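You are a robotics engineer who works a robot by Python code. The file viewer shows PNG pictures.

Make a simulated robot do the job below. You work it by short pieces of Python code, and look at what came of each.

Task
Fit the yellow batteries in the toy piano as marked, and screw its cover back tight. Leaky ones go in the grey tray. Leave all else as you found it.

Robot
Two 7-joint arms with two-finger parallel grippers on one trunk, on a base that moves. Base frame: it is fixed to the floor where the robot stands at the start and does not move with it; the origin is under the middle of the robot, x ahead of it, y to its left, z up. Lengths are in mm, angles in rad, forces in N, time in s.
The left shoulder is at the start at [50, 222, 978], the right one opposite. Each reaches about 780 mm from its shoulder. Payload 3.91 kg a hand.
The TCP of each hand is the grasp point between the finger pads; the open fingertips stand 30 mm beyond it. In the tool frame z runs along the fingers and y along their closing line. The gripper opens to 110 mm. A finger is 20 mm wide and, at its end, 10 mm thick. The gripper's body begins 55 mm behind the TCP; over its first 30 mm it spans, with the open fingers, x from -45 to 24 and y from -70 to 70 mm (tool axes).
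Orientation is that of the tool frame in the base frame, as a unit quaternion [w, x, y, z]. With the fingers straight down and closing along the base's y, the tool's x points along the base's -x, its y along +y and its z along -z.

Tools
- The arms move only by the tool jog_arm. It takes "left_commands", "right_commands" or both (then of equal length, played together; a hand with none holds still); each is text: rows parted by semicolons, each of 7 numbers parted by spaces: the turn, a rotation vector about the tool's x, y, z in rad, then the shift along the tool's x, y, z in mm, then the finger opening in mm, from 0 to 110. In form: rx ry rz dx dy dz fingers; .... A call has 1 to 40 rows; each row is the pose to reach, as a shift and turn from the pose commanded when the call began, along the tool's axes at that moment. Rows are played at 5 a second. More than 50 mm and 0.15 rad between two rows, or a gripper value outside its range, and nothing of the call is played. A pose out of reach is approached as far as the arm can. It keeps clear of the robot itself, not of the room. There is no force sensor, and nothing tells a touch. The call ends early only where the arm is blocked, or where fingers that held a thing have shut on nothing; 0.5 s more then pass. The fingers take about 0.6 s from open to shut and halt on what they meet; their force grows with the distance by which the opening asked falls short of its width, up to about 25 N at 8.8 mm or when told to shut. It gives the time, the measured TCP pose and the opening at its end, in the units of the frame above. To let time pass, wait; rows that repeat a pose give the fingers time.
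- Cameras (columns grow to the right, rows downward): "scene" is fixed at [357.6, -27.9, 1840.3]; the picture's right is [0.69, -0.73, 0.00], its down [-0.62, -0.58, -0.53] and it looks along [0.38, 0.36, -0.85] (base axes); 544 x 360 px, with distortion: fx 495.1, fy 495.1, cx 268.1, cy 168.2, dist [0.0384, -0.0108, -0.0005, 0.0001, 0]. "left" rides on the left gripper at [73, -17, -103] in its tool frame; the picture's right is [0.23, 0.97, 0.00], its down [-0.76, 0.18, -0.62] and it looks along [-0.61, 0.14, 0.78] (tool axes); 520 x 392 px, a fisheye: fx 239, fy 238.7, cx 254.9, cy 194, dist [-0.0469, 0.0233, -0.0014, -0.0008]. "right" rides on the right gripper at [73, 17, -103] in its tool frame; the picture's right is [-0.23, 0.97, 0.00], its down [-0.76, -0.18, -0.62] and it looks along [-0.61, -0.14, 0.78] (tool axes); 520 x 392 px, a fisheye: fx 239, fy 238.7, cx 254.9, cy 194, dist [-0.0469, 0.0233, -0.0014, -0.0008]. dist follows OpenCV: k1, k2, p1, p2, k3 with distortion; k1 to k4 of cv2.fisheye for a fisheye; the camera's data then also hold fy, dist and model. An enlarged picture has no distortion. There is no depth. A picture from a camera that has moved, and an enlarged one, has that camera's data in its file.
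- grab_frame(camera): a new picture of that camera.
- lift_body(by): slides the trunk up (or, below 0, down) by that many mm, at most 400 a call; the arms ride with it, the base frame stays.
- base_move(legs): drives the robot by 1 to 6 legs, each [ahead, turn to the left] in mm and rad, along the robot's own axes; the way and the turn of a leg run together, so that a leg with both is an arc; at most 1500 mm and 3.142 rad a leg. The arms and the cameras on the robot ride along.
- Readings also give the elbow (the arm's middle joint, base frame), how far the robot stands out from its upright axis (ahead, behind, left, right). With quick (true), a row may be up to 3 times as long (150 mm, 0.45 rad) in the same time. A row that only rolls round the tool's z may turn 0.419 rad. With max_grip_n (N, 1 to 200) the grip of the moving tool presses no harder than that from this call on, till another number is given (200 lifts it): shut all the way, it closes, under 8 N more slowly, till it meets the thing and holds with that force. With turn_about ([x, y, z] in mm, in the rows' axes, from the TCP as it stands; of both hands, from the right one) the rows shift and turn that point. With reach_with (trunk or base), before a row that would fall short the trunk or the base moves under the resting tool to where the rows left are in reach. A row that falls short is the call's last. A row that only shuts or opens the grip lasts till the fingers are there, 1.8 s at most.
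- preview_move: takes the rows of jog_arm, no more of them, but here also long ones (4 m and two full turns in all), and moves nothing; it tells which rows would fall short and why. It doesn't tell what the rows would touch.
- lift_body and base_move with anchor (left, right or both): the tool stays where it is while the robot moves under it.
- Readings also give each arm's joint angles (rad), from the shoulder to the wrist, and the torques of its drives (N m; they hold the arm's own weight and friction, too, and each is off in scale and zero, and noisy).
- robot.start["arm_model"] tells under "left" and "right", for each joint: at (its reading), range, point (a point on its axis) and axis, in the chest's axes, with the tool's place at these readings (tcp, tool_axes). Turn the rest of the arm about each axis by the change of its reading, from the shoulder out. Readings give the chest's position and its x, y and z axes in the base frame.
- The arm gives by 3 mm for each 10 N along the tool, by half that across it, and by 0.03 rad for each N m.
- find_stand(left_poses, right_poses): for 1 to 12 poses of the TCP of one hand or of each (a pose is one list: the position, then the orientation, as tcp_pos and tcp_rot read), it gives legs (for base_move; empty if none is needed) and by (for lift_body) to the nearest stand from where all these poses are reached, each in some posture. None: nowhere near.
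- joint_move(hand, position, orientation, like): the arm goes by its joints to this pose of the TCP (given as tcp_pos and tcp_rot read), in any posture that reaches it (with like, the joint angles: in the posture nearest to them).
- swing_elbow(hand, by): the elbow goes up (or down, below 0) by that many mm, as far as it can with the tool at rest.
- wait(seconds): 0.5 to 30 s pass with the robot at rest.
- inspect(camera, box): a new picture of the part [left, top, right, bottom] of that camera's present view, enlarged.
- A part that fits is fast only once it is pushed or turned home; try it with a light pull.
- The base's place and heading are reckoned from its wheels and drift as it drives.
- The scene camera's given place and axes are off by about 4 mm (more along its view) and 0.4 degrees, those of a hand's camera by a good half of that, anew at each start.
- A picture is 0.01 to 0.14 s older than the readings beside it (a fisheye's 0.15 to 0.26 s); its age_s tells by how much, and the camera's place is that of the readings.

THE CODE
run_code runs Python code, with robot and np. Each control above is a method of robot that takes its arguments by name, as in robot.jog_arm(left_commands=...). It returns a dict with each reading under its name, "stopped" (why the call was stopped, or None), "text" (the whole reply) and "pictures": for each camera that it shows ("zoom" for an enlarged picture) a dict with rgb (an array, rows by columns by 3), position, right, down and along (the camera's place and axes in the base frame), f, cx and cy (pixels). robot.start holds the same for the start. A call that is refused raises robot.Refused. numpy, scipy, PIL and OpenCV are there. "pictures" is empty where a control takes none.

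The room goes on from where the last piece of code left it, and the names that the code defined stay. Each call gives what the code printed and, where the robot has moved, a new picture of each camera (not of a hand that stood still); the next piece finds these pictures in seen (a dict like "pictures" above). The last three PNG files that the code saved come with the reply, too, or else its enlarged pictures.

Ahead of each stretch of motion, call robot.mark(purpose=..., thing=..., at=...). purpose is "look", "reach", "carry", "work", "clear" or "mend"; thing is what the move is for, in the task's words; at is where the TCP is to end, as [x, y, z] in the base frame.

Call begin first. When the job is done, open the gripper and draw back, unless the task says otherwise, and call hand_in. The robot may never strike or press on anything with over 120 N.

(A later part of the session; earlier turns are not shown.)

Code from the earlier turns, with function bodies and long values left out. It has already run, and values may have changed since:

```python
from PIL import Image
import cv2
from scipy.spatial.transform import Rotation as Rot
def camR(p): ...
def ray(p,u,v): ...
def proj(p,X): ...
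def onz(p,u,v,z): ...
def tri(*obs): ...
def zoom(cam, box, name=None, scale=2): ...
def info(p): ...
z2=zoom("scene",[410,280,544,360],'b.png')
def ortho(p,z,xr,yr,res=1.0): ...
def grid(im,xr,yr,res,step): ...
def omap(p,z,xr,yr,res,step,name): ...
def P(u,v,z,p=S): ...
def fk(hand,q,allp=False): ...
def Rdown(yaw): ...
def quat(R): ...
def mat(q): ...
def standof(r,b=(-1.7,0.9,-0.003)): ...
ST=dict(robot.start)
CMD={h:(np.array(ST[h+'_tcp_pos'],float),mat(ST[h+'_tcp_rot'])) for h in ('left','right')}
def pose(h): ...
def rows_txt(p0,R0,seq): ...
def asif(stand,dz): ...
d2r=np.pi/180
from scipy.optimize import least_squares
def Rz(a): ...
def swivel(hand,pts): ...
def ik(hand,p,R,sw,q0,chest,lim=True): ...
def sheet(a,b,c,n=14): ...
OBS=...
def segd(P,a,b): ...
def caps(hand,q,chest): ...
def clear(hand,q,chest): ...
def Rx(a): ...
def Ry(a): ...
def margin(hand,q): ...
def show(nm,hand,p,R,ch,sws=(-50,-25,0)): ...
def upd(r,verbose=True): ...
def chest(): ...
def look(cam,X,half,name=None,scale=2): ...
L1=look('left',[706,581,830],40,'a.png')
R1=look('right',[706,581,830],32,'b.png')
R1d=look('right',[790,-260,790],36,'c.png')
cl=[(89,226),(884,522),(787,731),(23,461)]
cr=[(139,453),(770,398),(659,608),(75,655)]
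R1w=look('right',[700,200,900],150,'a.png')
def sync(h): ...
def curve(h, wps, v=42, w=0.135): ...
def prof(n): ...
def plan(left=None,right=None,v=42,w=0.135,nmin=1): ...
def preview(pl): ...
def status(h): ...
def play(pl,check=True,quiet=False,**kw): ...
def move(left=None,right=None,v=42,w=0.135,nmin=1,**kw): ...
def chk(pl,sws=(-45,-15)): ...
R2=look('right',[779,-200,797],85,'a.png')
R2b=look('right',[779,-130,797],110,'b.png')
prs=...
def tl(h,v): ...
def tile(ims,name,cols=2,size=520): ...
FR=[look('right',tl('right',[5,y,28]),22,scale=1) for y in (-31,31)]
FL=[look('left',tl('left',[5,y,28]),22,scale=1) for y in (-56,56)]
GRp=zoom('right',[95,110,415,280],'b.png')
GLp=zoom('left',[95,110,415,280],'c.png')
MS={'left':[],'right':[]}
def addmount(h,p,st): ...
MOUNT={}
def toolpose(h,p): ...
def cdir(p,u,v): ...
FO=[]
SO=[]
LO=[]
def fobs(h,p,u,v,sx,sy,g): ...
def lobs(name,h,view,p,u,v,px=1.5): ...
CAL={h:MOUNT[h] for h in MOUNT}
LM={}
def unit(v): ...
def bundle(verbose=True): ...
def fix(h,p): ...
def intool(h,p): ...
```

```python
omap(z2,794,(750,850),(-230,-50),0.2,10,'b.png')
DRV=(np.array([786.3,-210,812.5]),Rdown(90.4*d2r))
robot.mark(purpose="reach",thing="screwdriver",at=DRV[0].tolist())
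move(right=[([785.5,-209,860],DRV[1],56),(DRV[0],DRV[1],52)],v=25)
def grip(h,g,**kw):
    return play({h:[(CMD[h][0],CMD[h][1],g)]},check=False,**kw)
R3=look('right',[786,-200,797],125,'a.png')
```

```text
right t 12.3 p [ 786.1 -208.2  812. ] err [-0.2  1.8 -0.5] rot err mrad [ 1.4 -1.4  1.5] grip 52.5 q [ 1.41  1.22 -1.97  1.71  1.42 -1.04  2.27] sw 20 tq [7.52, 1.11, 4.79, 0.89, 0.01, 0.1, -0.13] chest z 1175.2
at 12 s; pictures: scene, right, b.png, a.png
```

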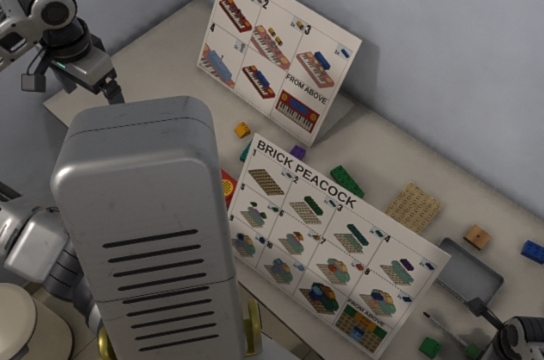

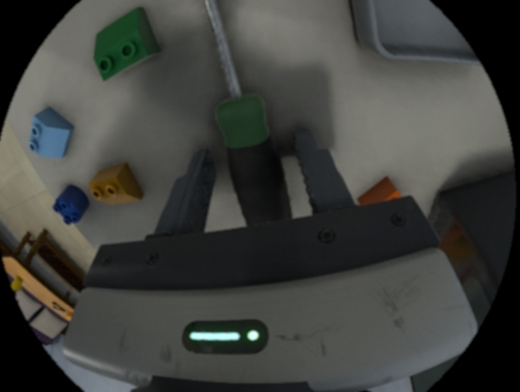

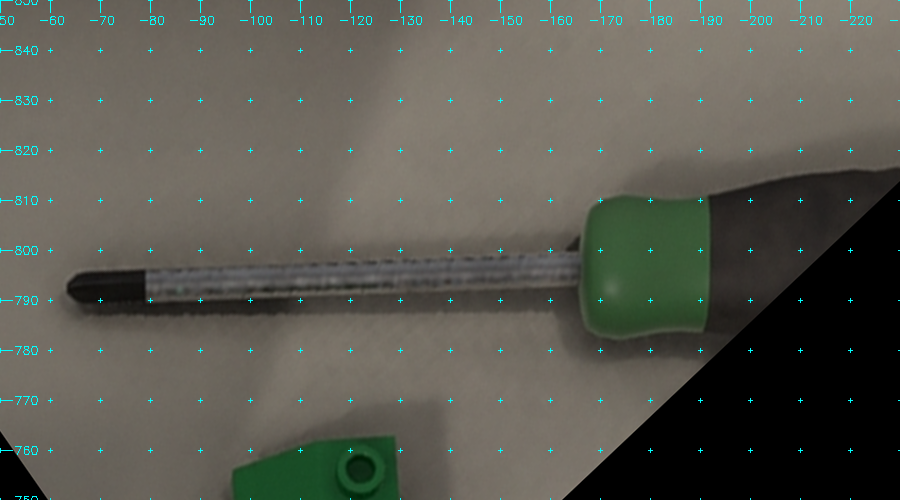

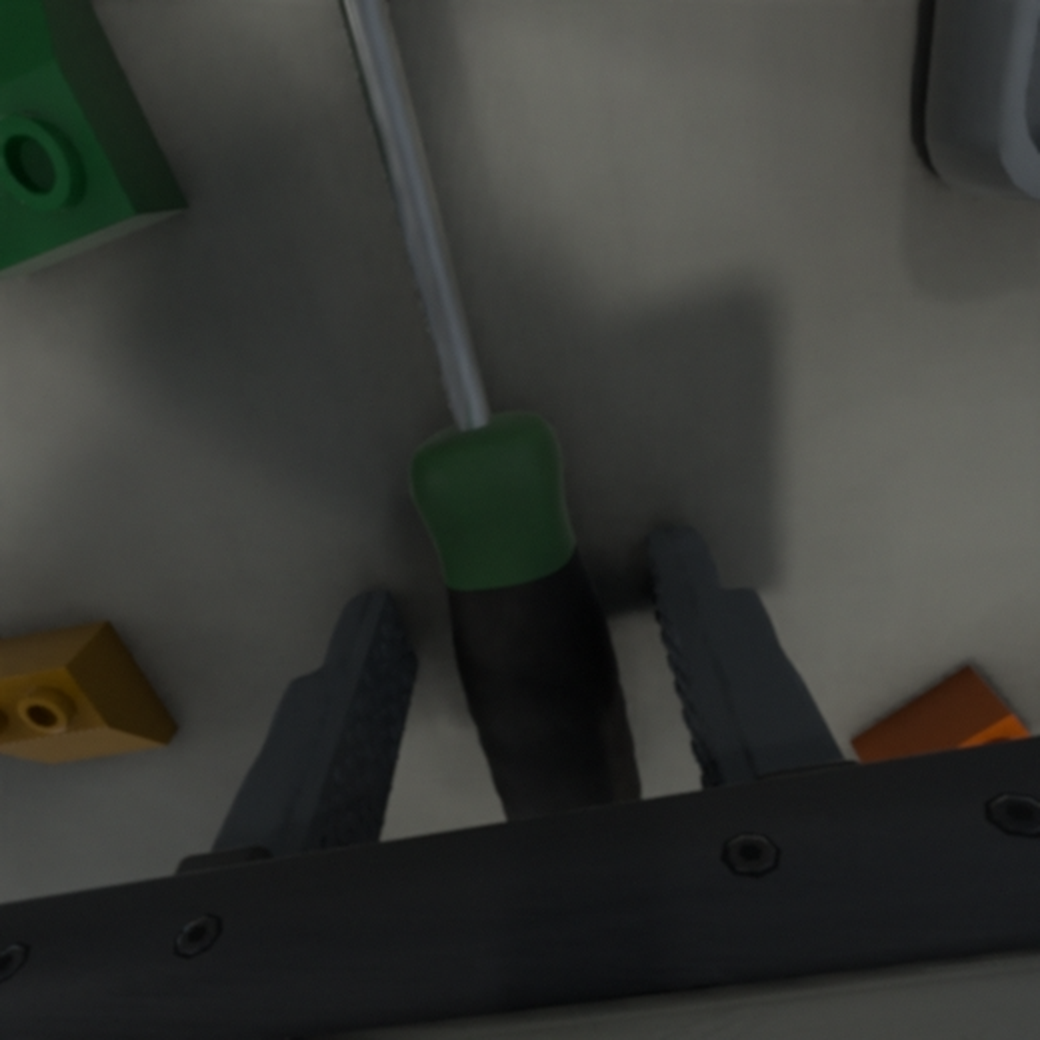

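```python
lobs('gstud2','right','R2',R2,153,162); lobs('gstud2','right','R3',R3,31,162)
lobs('ystud2','right','R3',R3,42,714); lobs('ycorner(table)','right','R3',R3,109,622); lobs('ocorner(table)','right','R3',R3,969,667)
lobs('ycorner2(table)','right','R3',R3,178,731); lobs('ycorner2(table)','right','R2',R2,151,772)
robot.mark(purpose="reach",thing="screwdriver",at=DRV[0].tolist())
grip('right',0)
R3b=look('right',[786,-160,797],125,'a.png')
Y=Rz(0.16)
HR=(np.array([665,130,1095.]),Y@Rx(55*d2r)@Rdown(270*d2r))
axis=HR[1]@Ry(-4*d2r)@np.array([1,0,0.]); hc=HR[0]+HR[1]@np.array([0,0,18.]); print('axis',axis,'tip',hc+138*axis)
zL=axis; xL=unit(Y@np.array([-1,0,0.])); xL=unit(xL-zL*(xL@zL)); RLh=np.c_[xL,np.cross(zL,xL),zL]
LPRE=(hc-135*axis,RLh)
show('pre','left',*LPRE,chest()); show('ho','left',hc-50*axis,RLh,chest())
pl=plan(right=[([783,-212,900],DRV[1],0),([720,-200,1030],Rdown(150*d2r),0),([670,-50,1100],Y@Rx(25*d2r)@Rdown(220*d2r),0),(HR[0],HR[1],0)])
chk(pl)
def tipclear(seq,a,b): return min((round(segd(OBS['card'],p+R@np.array(a,float),p+R@np.array(b,float))),i) for i,(p,R,g) in enumerate(seq))
print(tipclear(pl['right'],[-70,0,14],[140,0,28]))
```

```text
right t 12.9 p [ 786.  -208.2  812.5] err [-0.3  1.8  0. ] rot err mrad [-1.4 -1.4  1.5] grip 31.9 q [ 1.41  1.22 -1.96  1.72  1.42 -1.04  2.27] sw 20 tq [7.54, 1.13, 5.03, 0.55, 0.05, 0.09, -0.16] chest z 1175.2
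axis [ 0.08 -0.51 -0.86] tip [673.97  74.39 966.39]
pre       l -50 [ 1.32  0.33 -0.5   2.05  1.77 -2.01  1.67] 0.0 0 (0.0, 6) (117, 'upper', 'card')
pre       l -25 [ 1.58  0.62 -0.86  2.05  1.96 -1.65  1.56] 0.0 0 (0.36, 6) (153, 'fing', 'card')
pre       l 0 [ 2.01  0.78 -1.38  2.05  2.2  -1.32  1.38] 0.0 0 (0.46, 4) (153, 'fing', 'card')
ho        l -50 [ 1.11  0.24 -0.61  2.14  1.51 -1.96  1.63] 0.0 0 (0.05, 6) (82, 'upper', 'card')
ho        l -25 [ 1.39  0.51 -0.94  2.14  1.71 -1.57  1.61] 0.0 0 (0.38, 4) (99, 'fing', 'card')
ho        l 0 [ 1.81  0.66 -1.39  2.14  1.93 -1.2   1.52] 0.0 0 (0.38, 4) (99, 'fing', 'card')
right rows 31 sw -45 clear (65, 'cam', 'card', 3) margin (0.0, 6, 2)
right rows 31 sw -15 clear (65, 'cam', 'card', 3) margin (0.14, 6, 10)
right hand would fall short: row 29, 30, 31 (row 29: joint 4 at its end (1 is at the shoulder); short by 22.0 mm and 5.288 rad; another posture of the arm reaches the last pose; with reach_with the robot looks for a place from which the rows are in reach)
(33, 5)
at 13 s; pictures: scene, right, a.png
```

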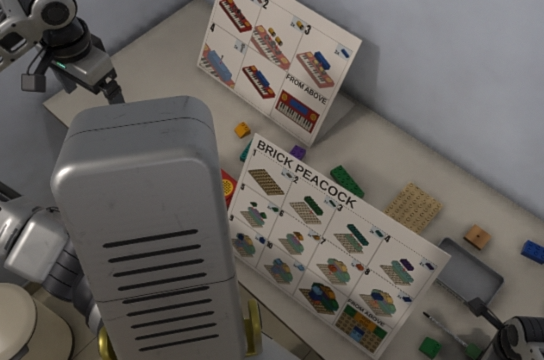

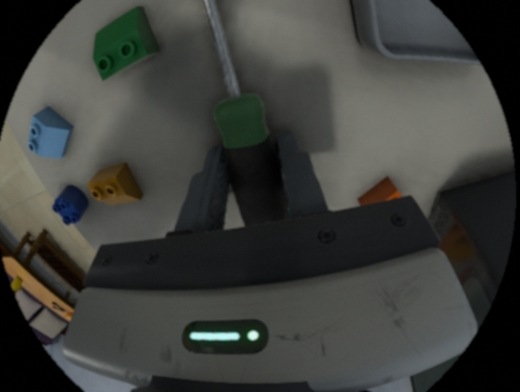

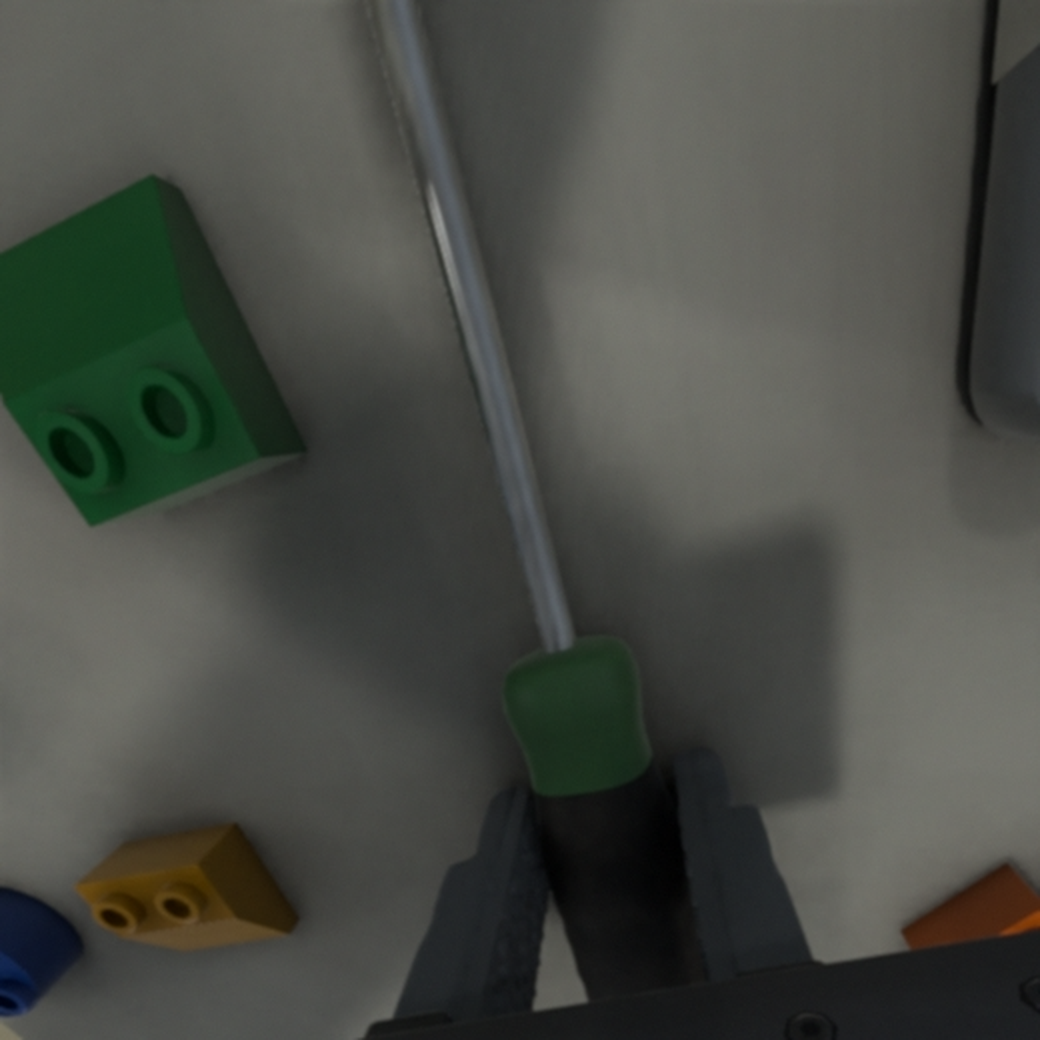

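```python
def rvs(R0,seq):
    out=[]; prev=np.zeros(3)
    for p,R,g in seq:
        rv=Rot.from_matrix(R0.T@R).as_rotvec(); n=np.linalg.norm(rv)
        if n>1e-6: rv=min([rv*(1+2*np.pi*k/n) for k in (-1,0,1)],key=lambda c:np.linalg.norm(c-prev))
        out.append(rv); prev=rv
    return np.array(out)
def rows_txt(p0,R0,seq):
    return '; '.join('%.5f %.5f %.5f %.3f %.3f %.3f %.1f'%(*rv,*(R0.T@(np.array(p)-p0)),g) for rv,(p,R,g) in zip(rvs(R0,seq),seq))
HR=(np.array([672,130,1095.]),Y@Rx(58*d2r)@Rdown(270*d2r))
DRVPATH=[([783,-232,900],DRV[1],0),([725,-222,1025],Rdown(145*d2r),0),([680,-60,1100],Y@Rx(25*d2r)@Rdown(220*d2r),0)]
pl=plan(right=DRVPATH+[(HR[0],HR[1],0)])
chk(pl); print(tipclear(pl['right'],[-70,0,14],[140,0,28]), np.linalg.norm(np.diff(rvs(CMD['right'][1],pl['right']),axis=0),axis=1).max())
robot.mark(purpose="carry",thing="screwdriver",at=HR[0].tolist())
play(pl)
```

```text
right rows 31 sw -45 clear (64, 'body', 'tv', 2) margin (0.0, 6, 3)
right rows 31 sw -15 clear (64, 'body', 'tv', 2) margin (0.15, 6, 9)
every row is in reach
(38, 30) 0.16026724615254906
right t 19.6 p [ 671.9  130.2 1093.5] err [-0.1  0.2 -1.5] rot err mrad [ 5.9 -1.9 -1. ] grip 31.9 q [ 1.6   1.   -1.53  2.28  2.04 -0.65 -0.49] sw -1 tq [8.18, 0.18, 5.03, -0.18, 0.28, 0.98, -0.12] chest z 1177.4
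at 20 s; pictures: scene, right
```

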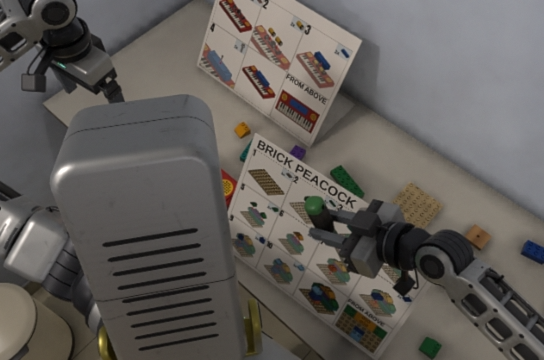

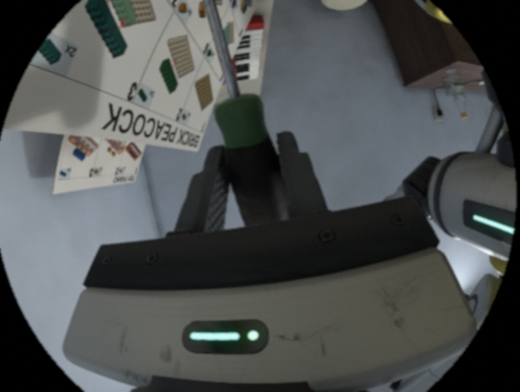

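```python
R4=zoom('right',[60,0,380,200],'a.png'); info(R4)
S4=look('scene',tl('right',[20,0,18]),40,'b.png')
L4=zoom('left',[0,150,110,300],'c.png')
print(proj(L4,[tl('right',[-68,0,14]),tl('right',[138,0,28])]))
```

```text
{'position': array([ 673.4,    2.1, 1087.1]), 'right': array([-0.98, -0.03,  0.19]), 'down': array([ 0.19, -0.1 ,  0.98]), 'along': array([-0.01,  0.99,  0.1 ]), 'f': 349.8, 'cx': 750.1, 'cy': 750.1, 'age_s': 0.207}
[[-122.92  -18.27]
 [ 197.6  -133.99]]
at 20 s; pictures: a.png, b.png, c.png
```

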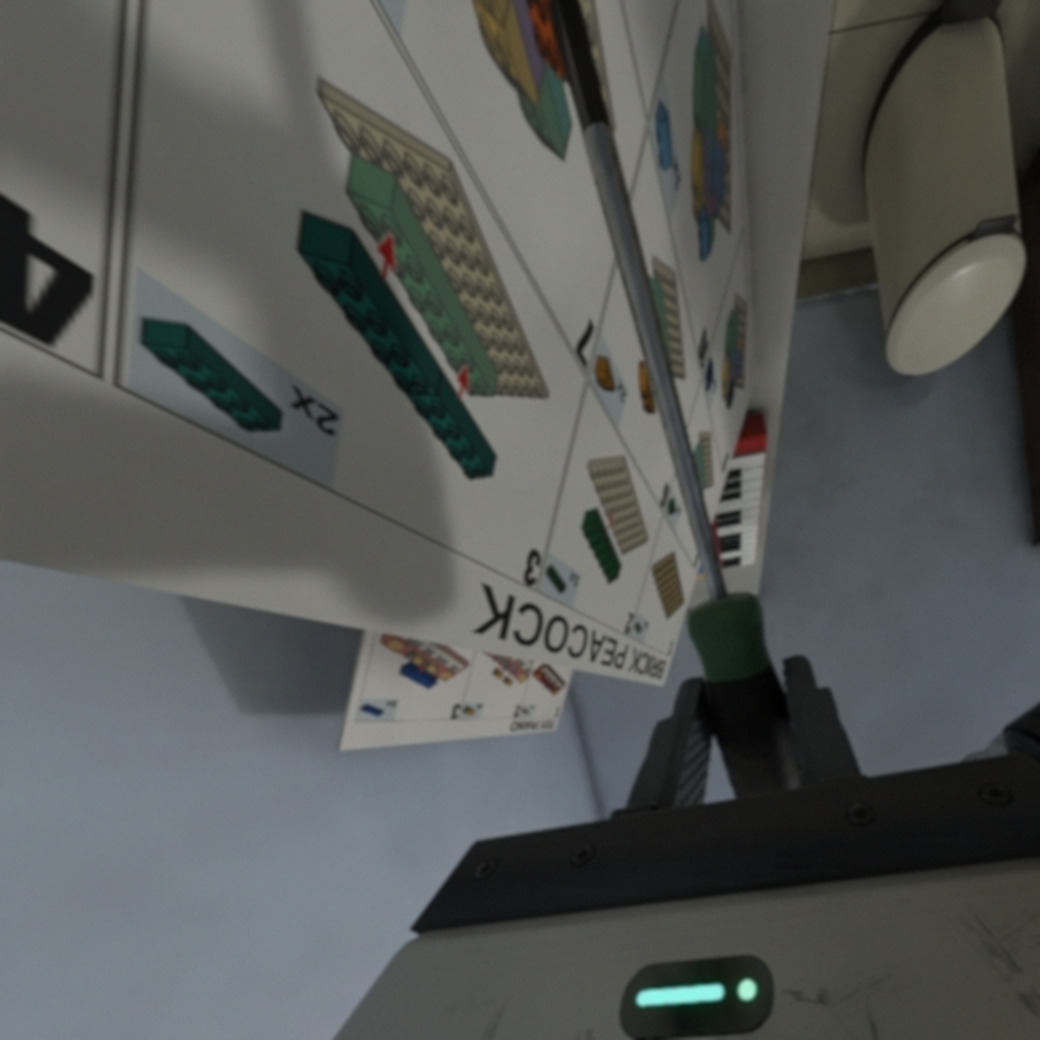

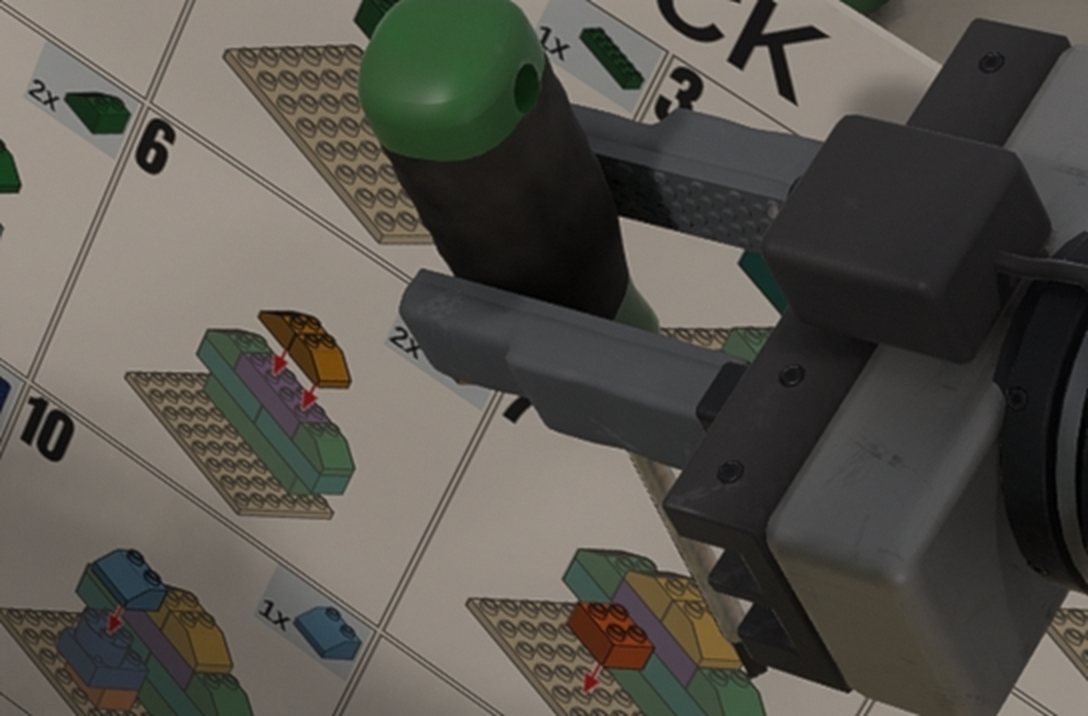

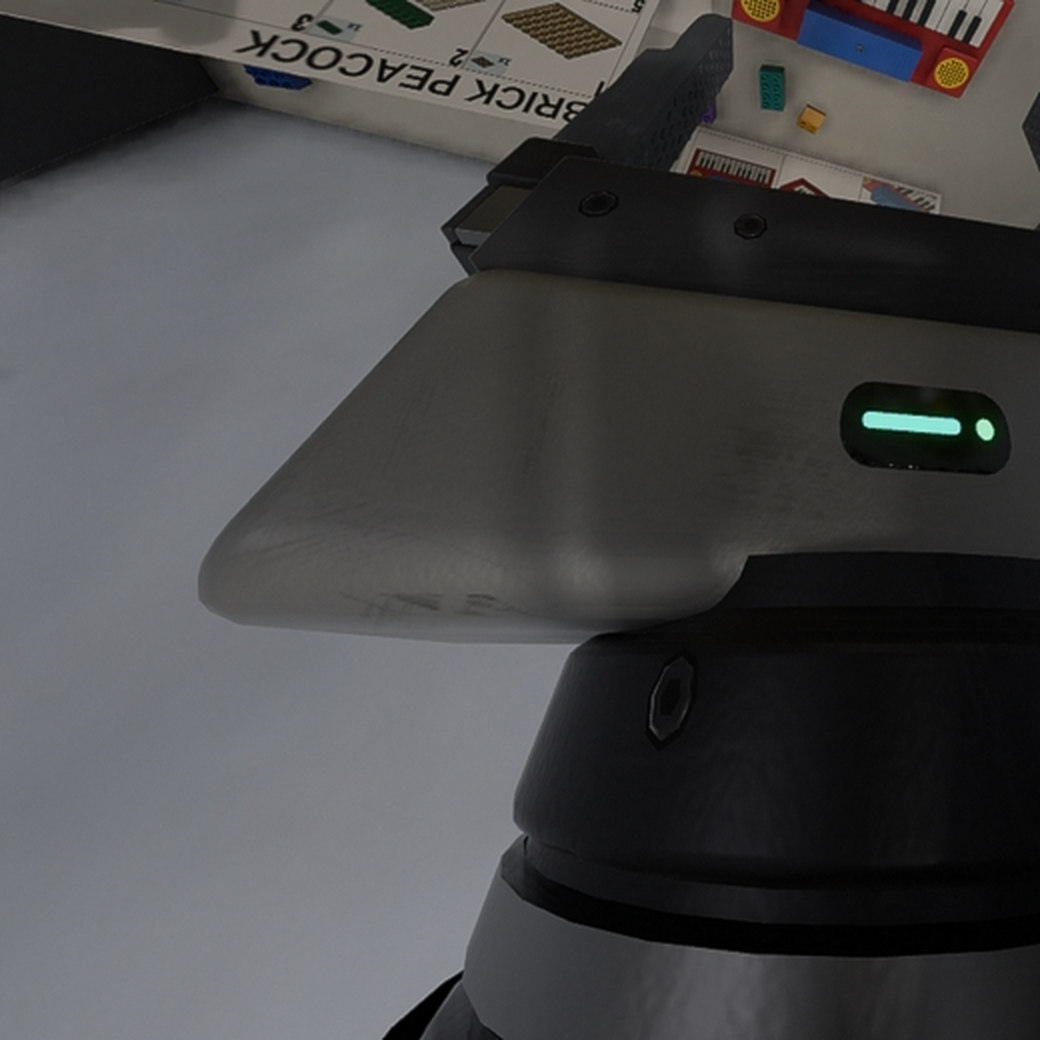

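```python
def drvaxis(z0=17.,tilt=5.,y0=0.,yaw=0.,P=None):
    p,R=P or CMD['right']; return p+R@np.array([0,y0,z0]), R@unit(np.array([1,np.tan(yaw*d2r),np.tan(tilt*d2r)]))
hc,axis=drvaxis()
xL=HR[1][:,1]*np.sign(-HR[1][0,1]); xL=unit(xL-axis*(xL@axis)); RLh=np.c_[xL,np.cross(axis,xL),axis]
LPRE=(hc-150*axis,RLh); print(LPRE)
pl=plan(left=[(LPRE[0]-30*axis+[0,60,-15],LPRE[1],70),(LPRE[0],LPRE[1],60)]); print(preview(pl))
qL,e,ds=ik('left',*LPRE,-5*d2r,np.array([2.,.8,-1.4,2,2.2,-1.3,1.4]),chest()); print(qL,e)
q0=np.array(ST['left_joint angles']); cp,cR=chest()
for s in np.linspace(0,1,11):
    q=q0+(qL-q0)*s; p,R,pts=fk('left',q,True); print((cp+cR@p).round(),(cR@R)[:,2],(cp+cR@pts[3]).round(),clear('left',q,chest()))
```

```text
(array([ 658.85,  211.46, 1219.64]), array([[-0.99, -0.14,  0.07],
       [-0.16,  0.88, -0.45],
       [ 0.  , -0.45, -0.89]]))
every row is in reach
[ 1.94  0.69 -1.24  1.96  2.15 -1.49  1.43] 2.321704427102352e-13
[ 540.  547. 1204.] [-0. -0. -1.] [ 278.  601. 1287.] (275, 'fing', 'card')
[ 554.  542. 1187.] [ 0.08 -0.14 -0.99] [ 282.  615. 1250.] (253, 'fing', 'card')
[ 574.  527. 1175.] [ 0.14 -0.27 -0.95] [ 298.  625. 1216.] (225, 'fing', 'card')
[ 598.  503. 1168.] [ 0.18 -0.38 -0.91] [ 324.  631. 1189.] (192, 'fing', 'card')
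[ 622.  472. 1169.] [ 0.2  -0.47 -0.86] [ 356.  633. 1171.] (161, 'fing', 'card')
[ 643.  434. 1176.] [ 0.19 -0.54 -0.82] [ 394.  630. 1163.] (137, 'fing', 'card')
[ 660.  391. 1187.] [ 0.16 -0.58 -0.8 ] [ 433.  623. 1166.] (129, 'fing', 'card')
[ 669.  344. 1200.] [ 0.12 -0.59 -0.8 ] [ 471.  610. 1180.] (137, 'fing', 'card')
[ 671.  298. 1211.] [ 0.09 -0.57 -0.82] [ 504.  592. 1203.] (148, 'fing', 'card')
[ 667.  252. 1218.] [ 0.07 -0.52 -0.85] [ 530.  569. 1235.] (158, 'fing', 'card')
[ 659.  211. 1220.] [ 0.07 -0.45 -0.89] [ 548.  542. 1271.] (165, 'fing', 'card')
at 20 s; pictures: scene
```

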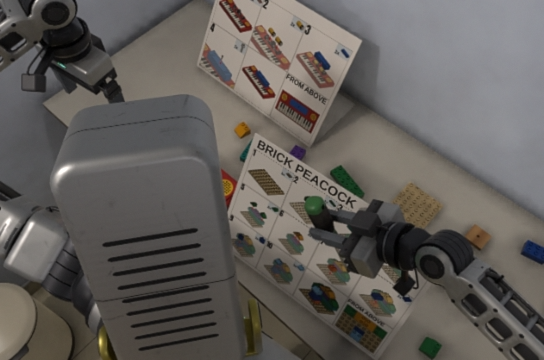

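```python
LPRE=(hc-125*axis,RLh)
w1=[(hc-165*axis+[0,60,-15],RLh,70),(LPRE[0],RLh,56)]
t=preview(plan(left=w1+[(hc-50*axis,RLh,50),([680,350,1170],Rdown(np.pi),50),([692,564,1040],Rdown(np.pi),50)])); print(t)
robot.mark(purpose="reach",thing="screwdriver",at=(hc-50*axis).tolist())
move(left=w1)
L5=look('left',hc+20*axis,75,'a.png')
L5b=look('left',hc+100*axis,30,'b.png')
S5=look('scene',hc-40*axis,50,'c.png')
```

```text
every row is in reach
left t 22.5 p [ 662.5  202.  1196.8] err [ 1.84  1.74 -0.57] rot err mrad [-0.7  0.4 -3.6] grip 55.0 q [-0.7   2.48  1.24  1.99  2.46 -1.11  1.15] sw 25 tq [7.84, 1.29, 4.29, -3.23, 0.24, 0.36, 0.01] chest z 1177.5
at 23 s; pictures: scene, left, a.png, b.png, c.png
```

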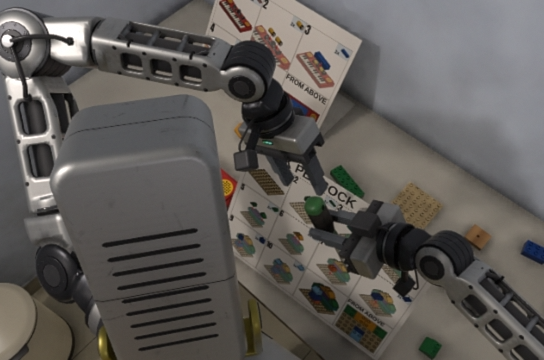

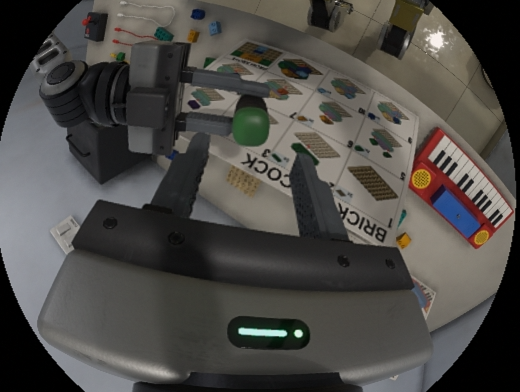

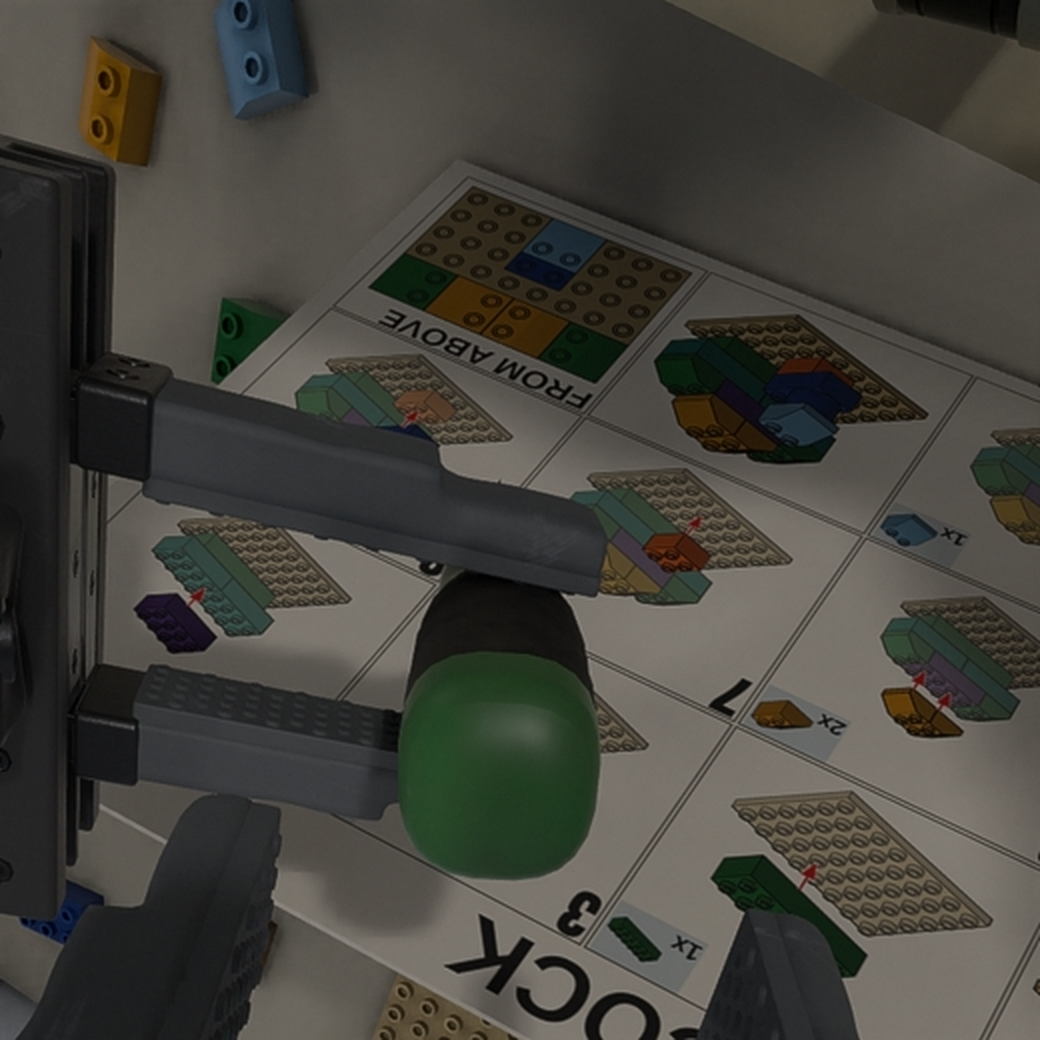

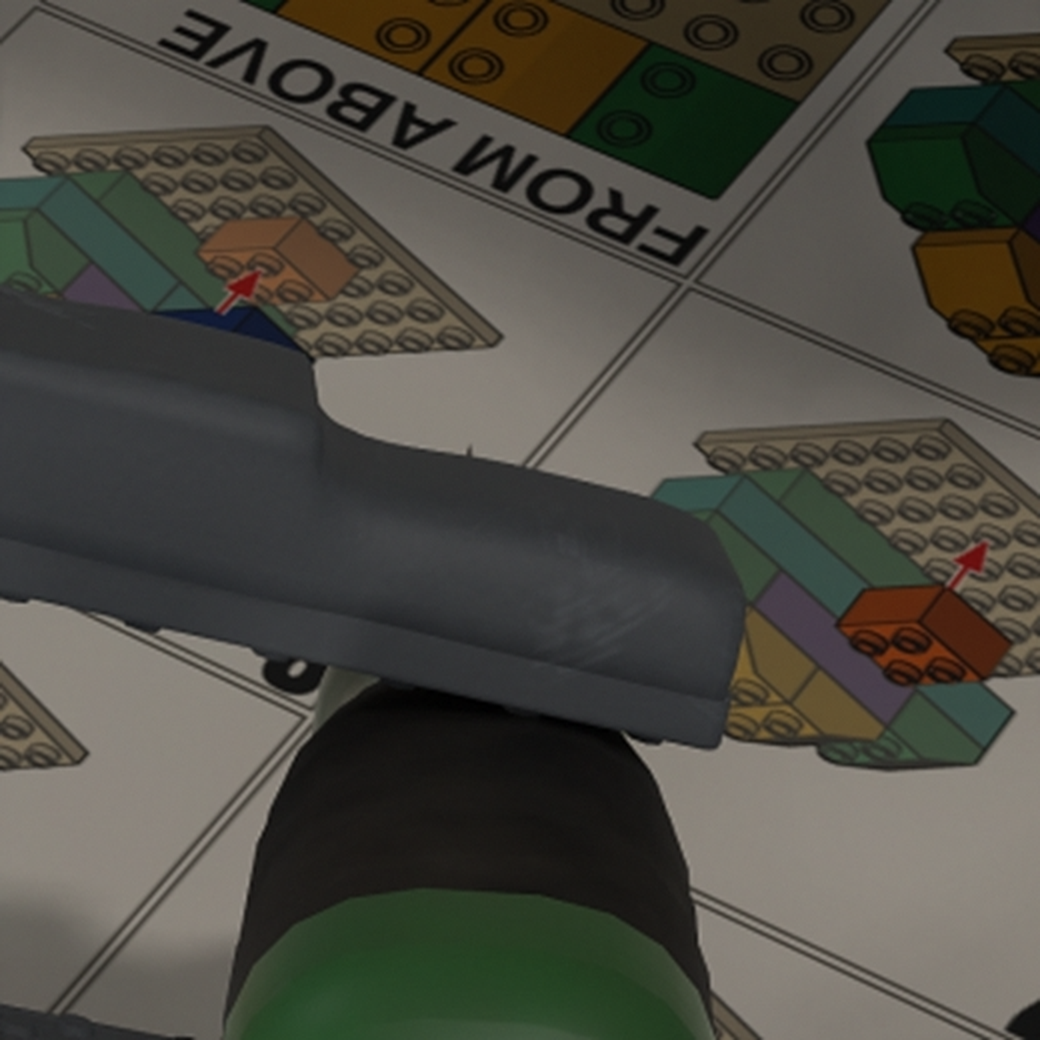

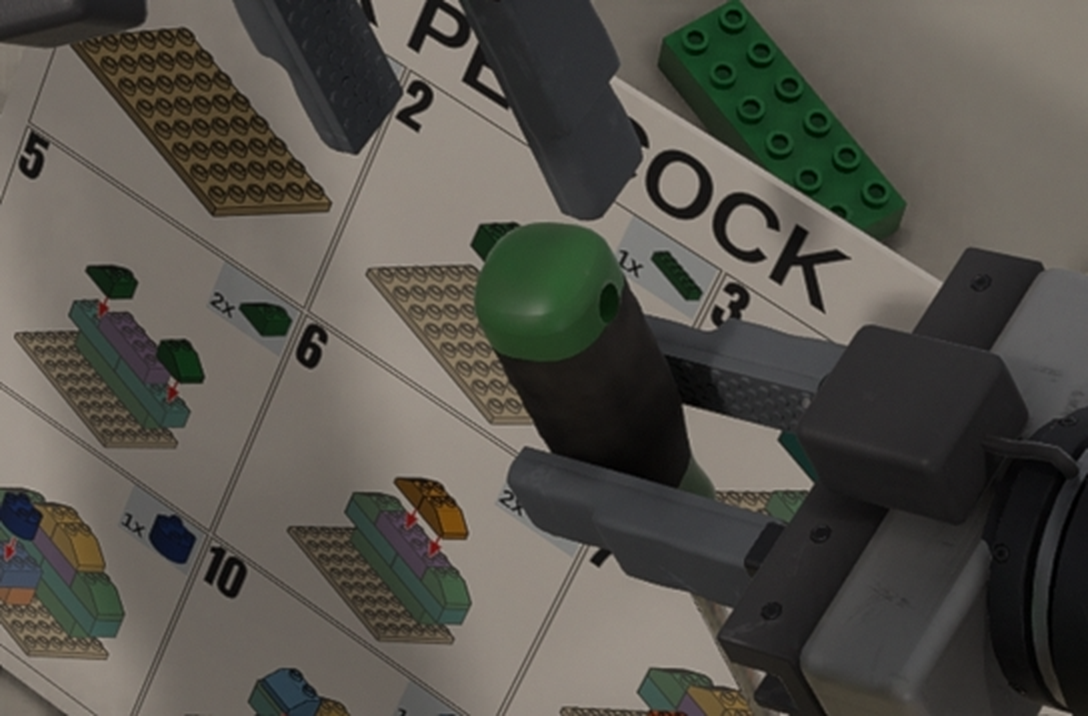

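```python
def over(p,name,pts=(),lines=(),gain=1.0):
    im=np.clip(p['rgb'].astype(float)*gain,0,255).astype(np.uint8).copy()
    for X in pts:
        u,v=proj(p,X)[0]; cv2.drawMarker(im,(int(round(u)),int(round(v))),(255,0,255),cv2.MARKER_CROSS,12,1)
    for l in lines:
        uv=proj(p,l); cv2.polylines(im,[np.round(uv*8).astype(np.int32)],False,(0,255,255),1,cv2.LINE_AA,3)
    Image.fromarray(im).save(name)
lobs('ystud1','left','L5',L5,106,80); lobs('ystud2','left','L5',L5,98,129); lobs('gstud','left','L5',L5,232,324); lobs('ycorner(table)','left','L5',L5,148,166)
L5c=look('left',[692,564,843],34,'a.png')
over(fix('left',L5),'b.png',pts=[hc+s*axis for s in (-68,-54,0,42,140)]+[tl('right',[-9.5,y,30]) for y in (-16.6,16.6)],gain=1.6)
R5=zoom('right',[170,0,260,40],'c.png'); info(R5)
```

```text
{'position': array([ 673.3,    1.7, 1087.5]), 'right': array([-0.98, -0.03,  0.19]), 'down': array([ 0.19, -0.1 ,  0.98]), 'along': array([-0.01,  0.99,  0.1 ]), 'f': 1915.8, 'cx': 984.5, 'cy': 2384.1, 'age_s': 0.205}
at 23 s; pictures: a.png, b.png, c.png
```

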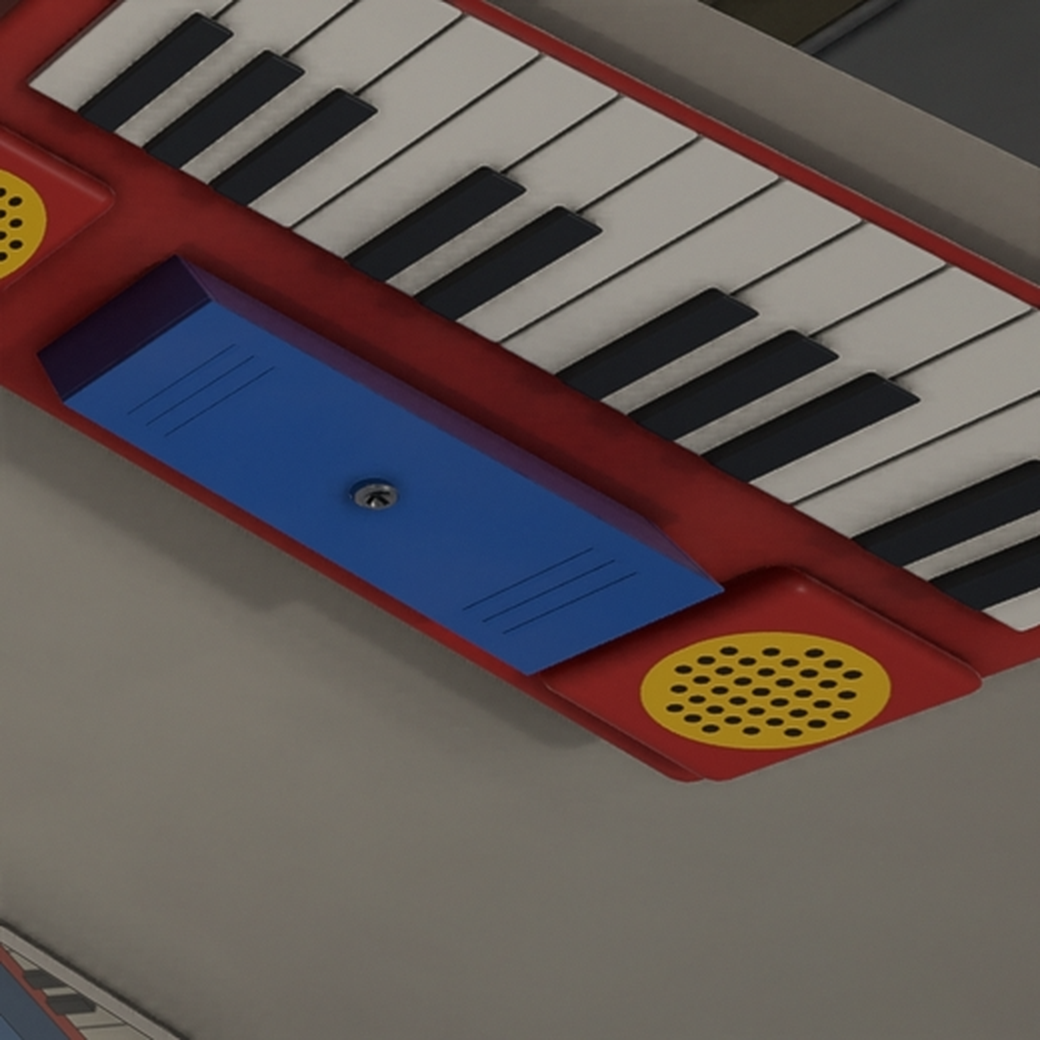

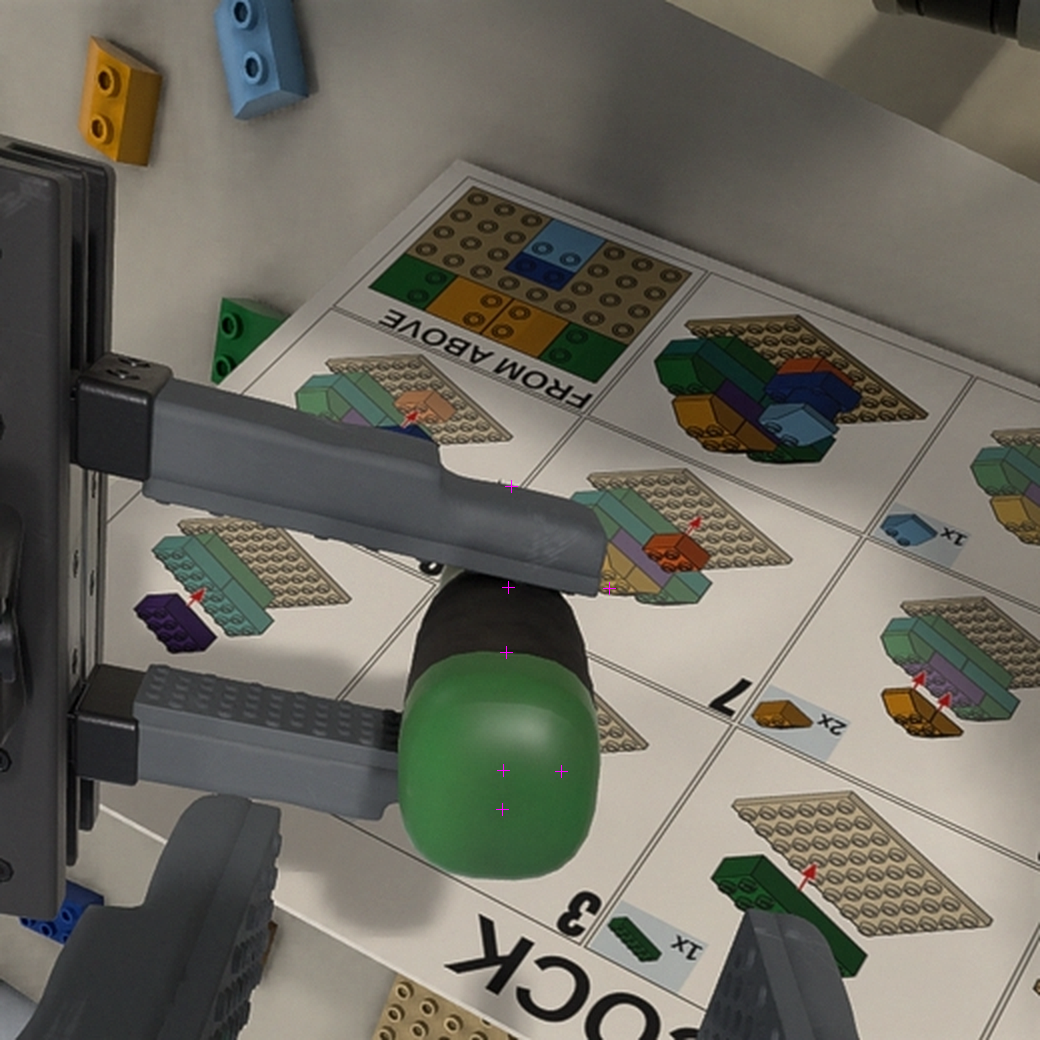

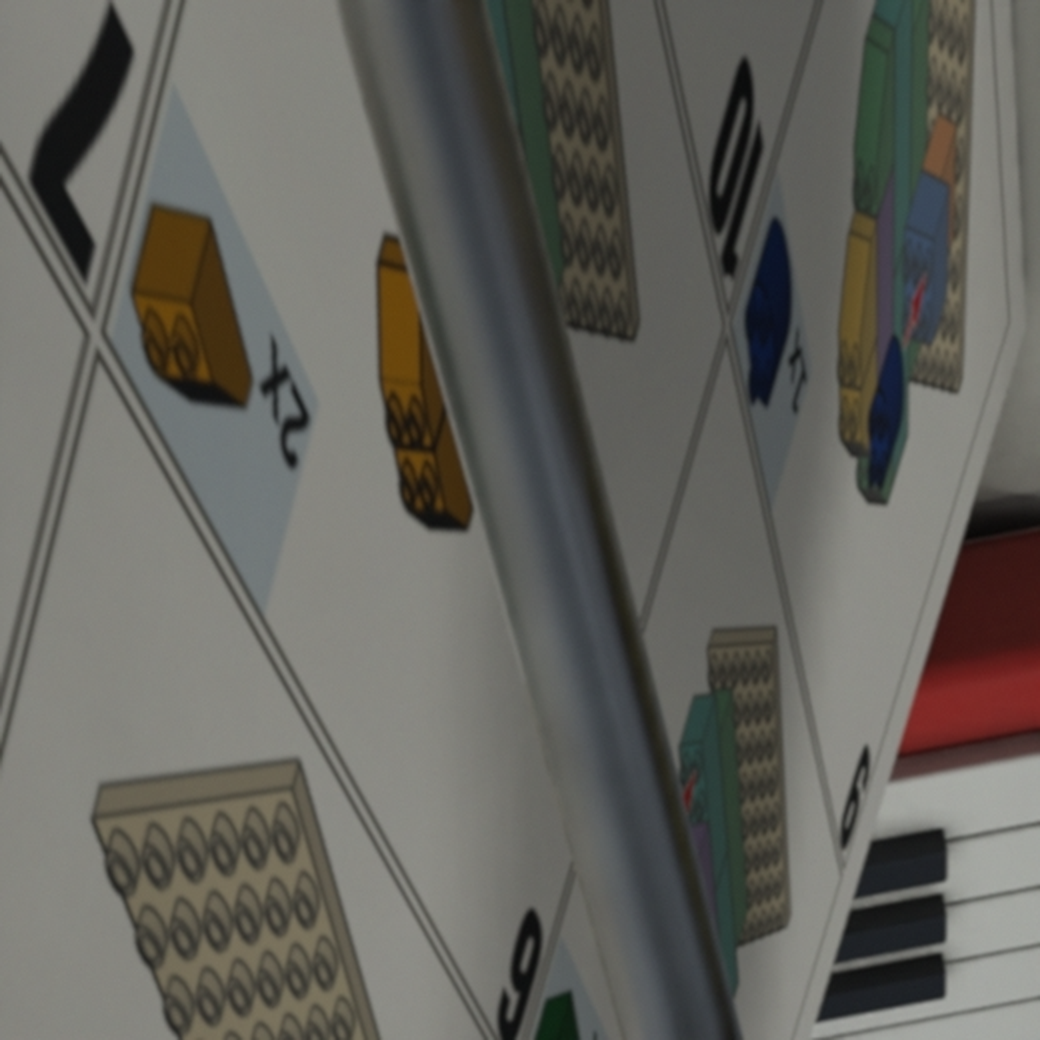

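```python
for i,uv in enumerate([(214,301),(725,591),(527,676),(64,403)]): lobs('cov%d'%i,'left','L5',L5c,*uv)
lobs('covfoot','left','L5',L5c,178,255); lobs('covfoot','left','L1',L1,118,160); lobs('covfoot','right','R1',R1,72,434)
lobs('x7','right','R5',R5,97,335); lobs('x7','left','L5',L5,733,719); lobs('x7','right','R1',R1w,491,616)
lobs('x10','right','R5',R5,728,328); lobs('x10','right','R1',R1w,627,596)
lobs('x11','left','L5',L5,867,536); lobs('x11','right','R1',R1w,479,519)
lobs('x12','left','L5',L5,585,415); lobs('x12','right','R1',R1w,353,540)
bundle()
Lf=fix('left',L5b); L5f=fix('left',L5); Rf=fix('right',R4)
o1,d1=ray(Rf,597,125); o2,d2=ray(Rf,719,595); n=unit(np.cross(d1,d2))
o,d=ray(Lf,470,446); pR,RR_=toolpose('right',R4); pL,RL_=toolpose('left',L5)
print('ray in R frame',RR_.T@(o-pR),RR_.T@d,'plane n',RR_.T@n, 'y0 hits', [RR_.T@(oo+dd*(-(RR_.T@(oo-pR))[1]/(RR_.T@dd)[1])-pR) for oo,dd in ((o1,d1),(o2,d2))])
def atx(o,d,P,ax,val):
    ol=P[1].T@(o-P[0]); dl=P[1].T@d; return o+d*(val-ol[ax])/dl[ax]
tip=atx(o,d,(pR,RR_),0,142); but=atx(*ray(L5f,499,766),(pR,RR_),0,-52)
print('R frame tip',RR_.T@(tip-pR),'butt',RR_.T@(but-pR)); print('L frame tip',RL_.T@(tip-pL),'butt',RL_.T@(but-pL))
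print('poses',pL-CMD['left'][0],pR-CMD['right'][0], 'R fingertip', RR_.T@(atx(*ray(Lf,720,750),(pR,RR_),0,-9.5)-pR))
```

```text
left [-0.19  2.19 -1.93  0.86  3.7  -1.86] sd [0.54 0.22 0.72 1.16 1.89 1.47]
right [-1.8   2.31  0.47  2.85 -7.15  1.3 ] sd [0.54 0.23 0.73 1.23 2.11 1.34]
grip [  9.62   0.95  29.6   23.57 -65.1   25.09  45.72]
rms [0.92, 1.03, 0.47, 4.28]
outlier ('x7', 'right', 'R1') 7.6
outlier ('x10', 'right', 'R1') 51.3
outlier ('x11', 'right', 'R1') 8.9
('left', 'L1') [-0.11 -0.22 -0.03 -1.19  0.53 -1.02]
('left', 'L5') [ 0.34  0.38 -0.2  -0.05  3.18  1.21]
('right', 'R1') [-0.71 -0.31  0.11  1.67 -2.72  0.28]
('right', 'R2') [-0.   -0.1  -0.14  0.06  0.55  1.13]
('right', 'R3') [-0.39  0.03  0.35 -0.01 -0.11 -0.79]
('right', 'R5') [ 1.27  0.21  0.31  1.12 -2.7  -1.32]
cov0 [669.91 491.02 843.56] [0.87 0.83 1.96]
cov1 [668.52 635.32 843.57] [1.02 1.26 2.1 ]
cov2 [714.12 636.25 843.32] [1.13 1.3  2.16]
cov3 [714.75 491.1  844.5 ] [0.97 0.87 2.03]
covfoot [669.59 490.82 813.44] [0.9  0.88 2.12]
gstud [ 724.94 -126.41  801.69] [0.53 0.6  1.25]
gstud2 [ 741.63 -124.93  802.34] [0.89 0.52 2.2 ]
hole [ 783.73 -258.2   811.42] [0.56 1.63 2.22]
ocorner(table) [ 879.11 -245.79  787.4 ] [1.42 2.05 2.8 ]
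ostud [ 877.18 -256.46  807.97] [1.84 2.89 3.92]
ostud3 [ 872.49 -277.47  809.14] [2.07 3.76 4.53]
x10 [653.05 259.82 867.52] [ 1.22 13.4  11.63]
x11 [ 603.8   209.37 1198.73] [ 4.71  4.08 26.84]
x12 [ 596.74  204.17 1245.12] [ 3.79  7.4  19.3 ]
x7 [706.37 162.91 943.86] [0.62 0.54 0.97]
ycorner(table) [ 693.03 -195.72  779.65] [0.6  0.64 1.19]
ycorner2(table) [ 694.63 -224.85  783.58] [1.27 1.15 2.18]
ystud1 [ 669.51 -201.82  803.05] [0.62 0.78 1.28]
ystud2 [ 685.7  -202.38  802.88] [0.6  0.64 1.1 ]
ray in R frame [-229.48   67.38  -16.2 ] [ 0.98 -0.18  0.11] plane n [ 0.01 -0.99 -0.14] y0 hits [array([128.7 ,   0.  ,  27.93]), array([41.08,  0.  , 19.34])]
R frame tip [142.    -2.13  25.86] butt [-52.    -3.61  12.28]
L frame tip [  3.95  -4.24 268.03] butt [ 2.84 -1.66 73.57]
poses [ 3.22  1.58 -0.36] [-3.12 -0.88 -0.61] R fingertip [-9.5  11.93 29.07]
at 23 s; pictures: none, as the robot has not moved
```

```python
LO[:]=[o for o in LO if not(o[0] in('x7','x10','x11','x12') and o[2]=='R1')]
NOM={'left':np.array([73,-17,-103.]),'right':np.array([73,17,-103.])}
LO[:]=[(n,h,v,(t+R@(MOUNT[h][0]-NOM[h]),R),d,s) for n,h,v,(t,R),d,s in LO]
for h in NOM: MOUNT[h]=(NOM[h],MOUNT[h][1])
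bundle()
def cmpose(h,p):
    t,R=toolpose(h,p); c,Rc=CMD[h]; a,B=fk(h,ST[h+'_joint angles']); cp,cR=chest()
    f=lambda M:(1e3*Rot.from_matrix(M@Rc.T).as_rotvec()).round(1)
    print(h,'cam',t-c,f(R),'read',pose(h)[0]-c,f(pose(h)[1]),'fk',cp+cR@a-c,f(cR@B))
cmpose('left',L5); cmpose('right',R5)
Lf=fix('left',L5b); L5f=fix('left',L5)
pR,RR_=toolpose('right',R5); pL,RL_=toolpose('left',L5)
tip=atx(*ray(Lf,470,446),(pR,RR_),0,142); but=atx(*ray(L5f,499,766),(pR,RR_),0,-52)
print('R frame tip',RR_.T@(tip-pR),'butt',RR_.T@(but-pR)); print('L frame tip',RL_.T@(tip-pL),'butt',RL_.T@(but-pL))
print('R fingertip', RR_.T@(atx(*ray(Lf,720,750),(pR,RR_),0,-9.5)-pR))
```

```text
left [ 0.72  2.01 -1.37  0.66  3.43 -0.6 ] sd [0.52 0.23 0.74 1.21 1.75 1.41]
right [-3.11  0.35  1.01  0.95 -4.08  2.73] sd [0.52 0.24 0.75 1.28 1.91 1.33]
grip [  9.56   0.66  30.01  23.28 -64.17  24.92  45.42]
rms [0.49, 0.89, 0.48, 0.27]
('left', 'L1') [ 0.03  0.01  0.05  0.32 -0.26 -0.49]
('left', 'L5') [-0.25 -0.05 -0.26  0.02  1.1   0.4 ]
('right', 'R1') [ 0.06  0.17 -0.01  1.18  0.07  0.05]
('right', 'R2') [ 0.35 -0.29  0.08 -0.55 -0.63  0.27]
('right', 'R3') [-0.3   0.13  0.09  0.16  0.16 -0.08]
('right', 'R5') [ 0.12  0.01  0.04  0.04 -0.26 -0.05]
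cov0 [670.53 491.29 840.98] [0.83 0.82 1.99]
cov1 [669.38 636.36 840.91] [0.98 1.24 2.14]
cov2 [715.31 637.3  840.51] [1.09 1.28 2.2 ]
cov3 [715.64 491.32 841.79] [0.93 0.85 2.06]
covfoot [670.2  491.14 810.73] [0.86 0.86 2.15]
gstud [ 723.91 -127.21  800.86] [0.51 0.59 1.24]
gstud2 [ 741.12 -125.95  803.73] [0.87 0.52 2.15]
hole [ 782.45 -259.5   809.81] [0.56 1.6  2.18]
ocorner(table) [ 880.93 -251.54  779.88] [1.42 1.99 2.75]
ostud [ 880.03 -264.14  798.01] [1.87 2.91 3.91]
ostud3 [ 874.82 -285.32  799.9 ] [2.13 3.85 4.6 ]
x7 [705.74 161.71 945.39] [0.49 0.51 0.96]
ycorner(table) [ 691.88 -196.24  779.06] [0.58 0.62 1.18]
ycorner2(table) [ 693.58 -225.27  783.1 ] [1.24 1.12 2.14]
ystud1 [ 668.45 -202.5   802.25] [0.6  0.78 1.27]
ystud2 [ 684.6  -202.9   802.28] [0.58 0.62 1.09]
left cam [1.87 1.34 0.33] [ 0.8 -0.  -3.9] read [ 1.84  1.74 -0.57] [-0.7  0.4 -3.6] fk [ 1.99  0.72 -0.8 ] [ 1.3  0.4 -2.9]
right cam [-1.3  -1.18  0.34] [ 4.1 -1.4 -5.6] read [-0.1 -0.1 -1.2] [ 2.9 -3.9 -3.6] fk [-0.18 -1.11  0.85] [ 4.6 -2.2 -2.6]
R frame tip [142.     0.49  26.73] butt [-52.    -0.54  12.86]
L frame tip [  3.58  -4.12 268.15] butt [ 2.73 -1.63 73.66]
R fingertip [-9.5  14.78 29.67]
at 23 s; pictures: none, as the robot has not moved
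```

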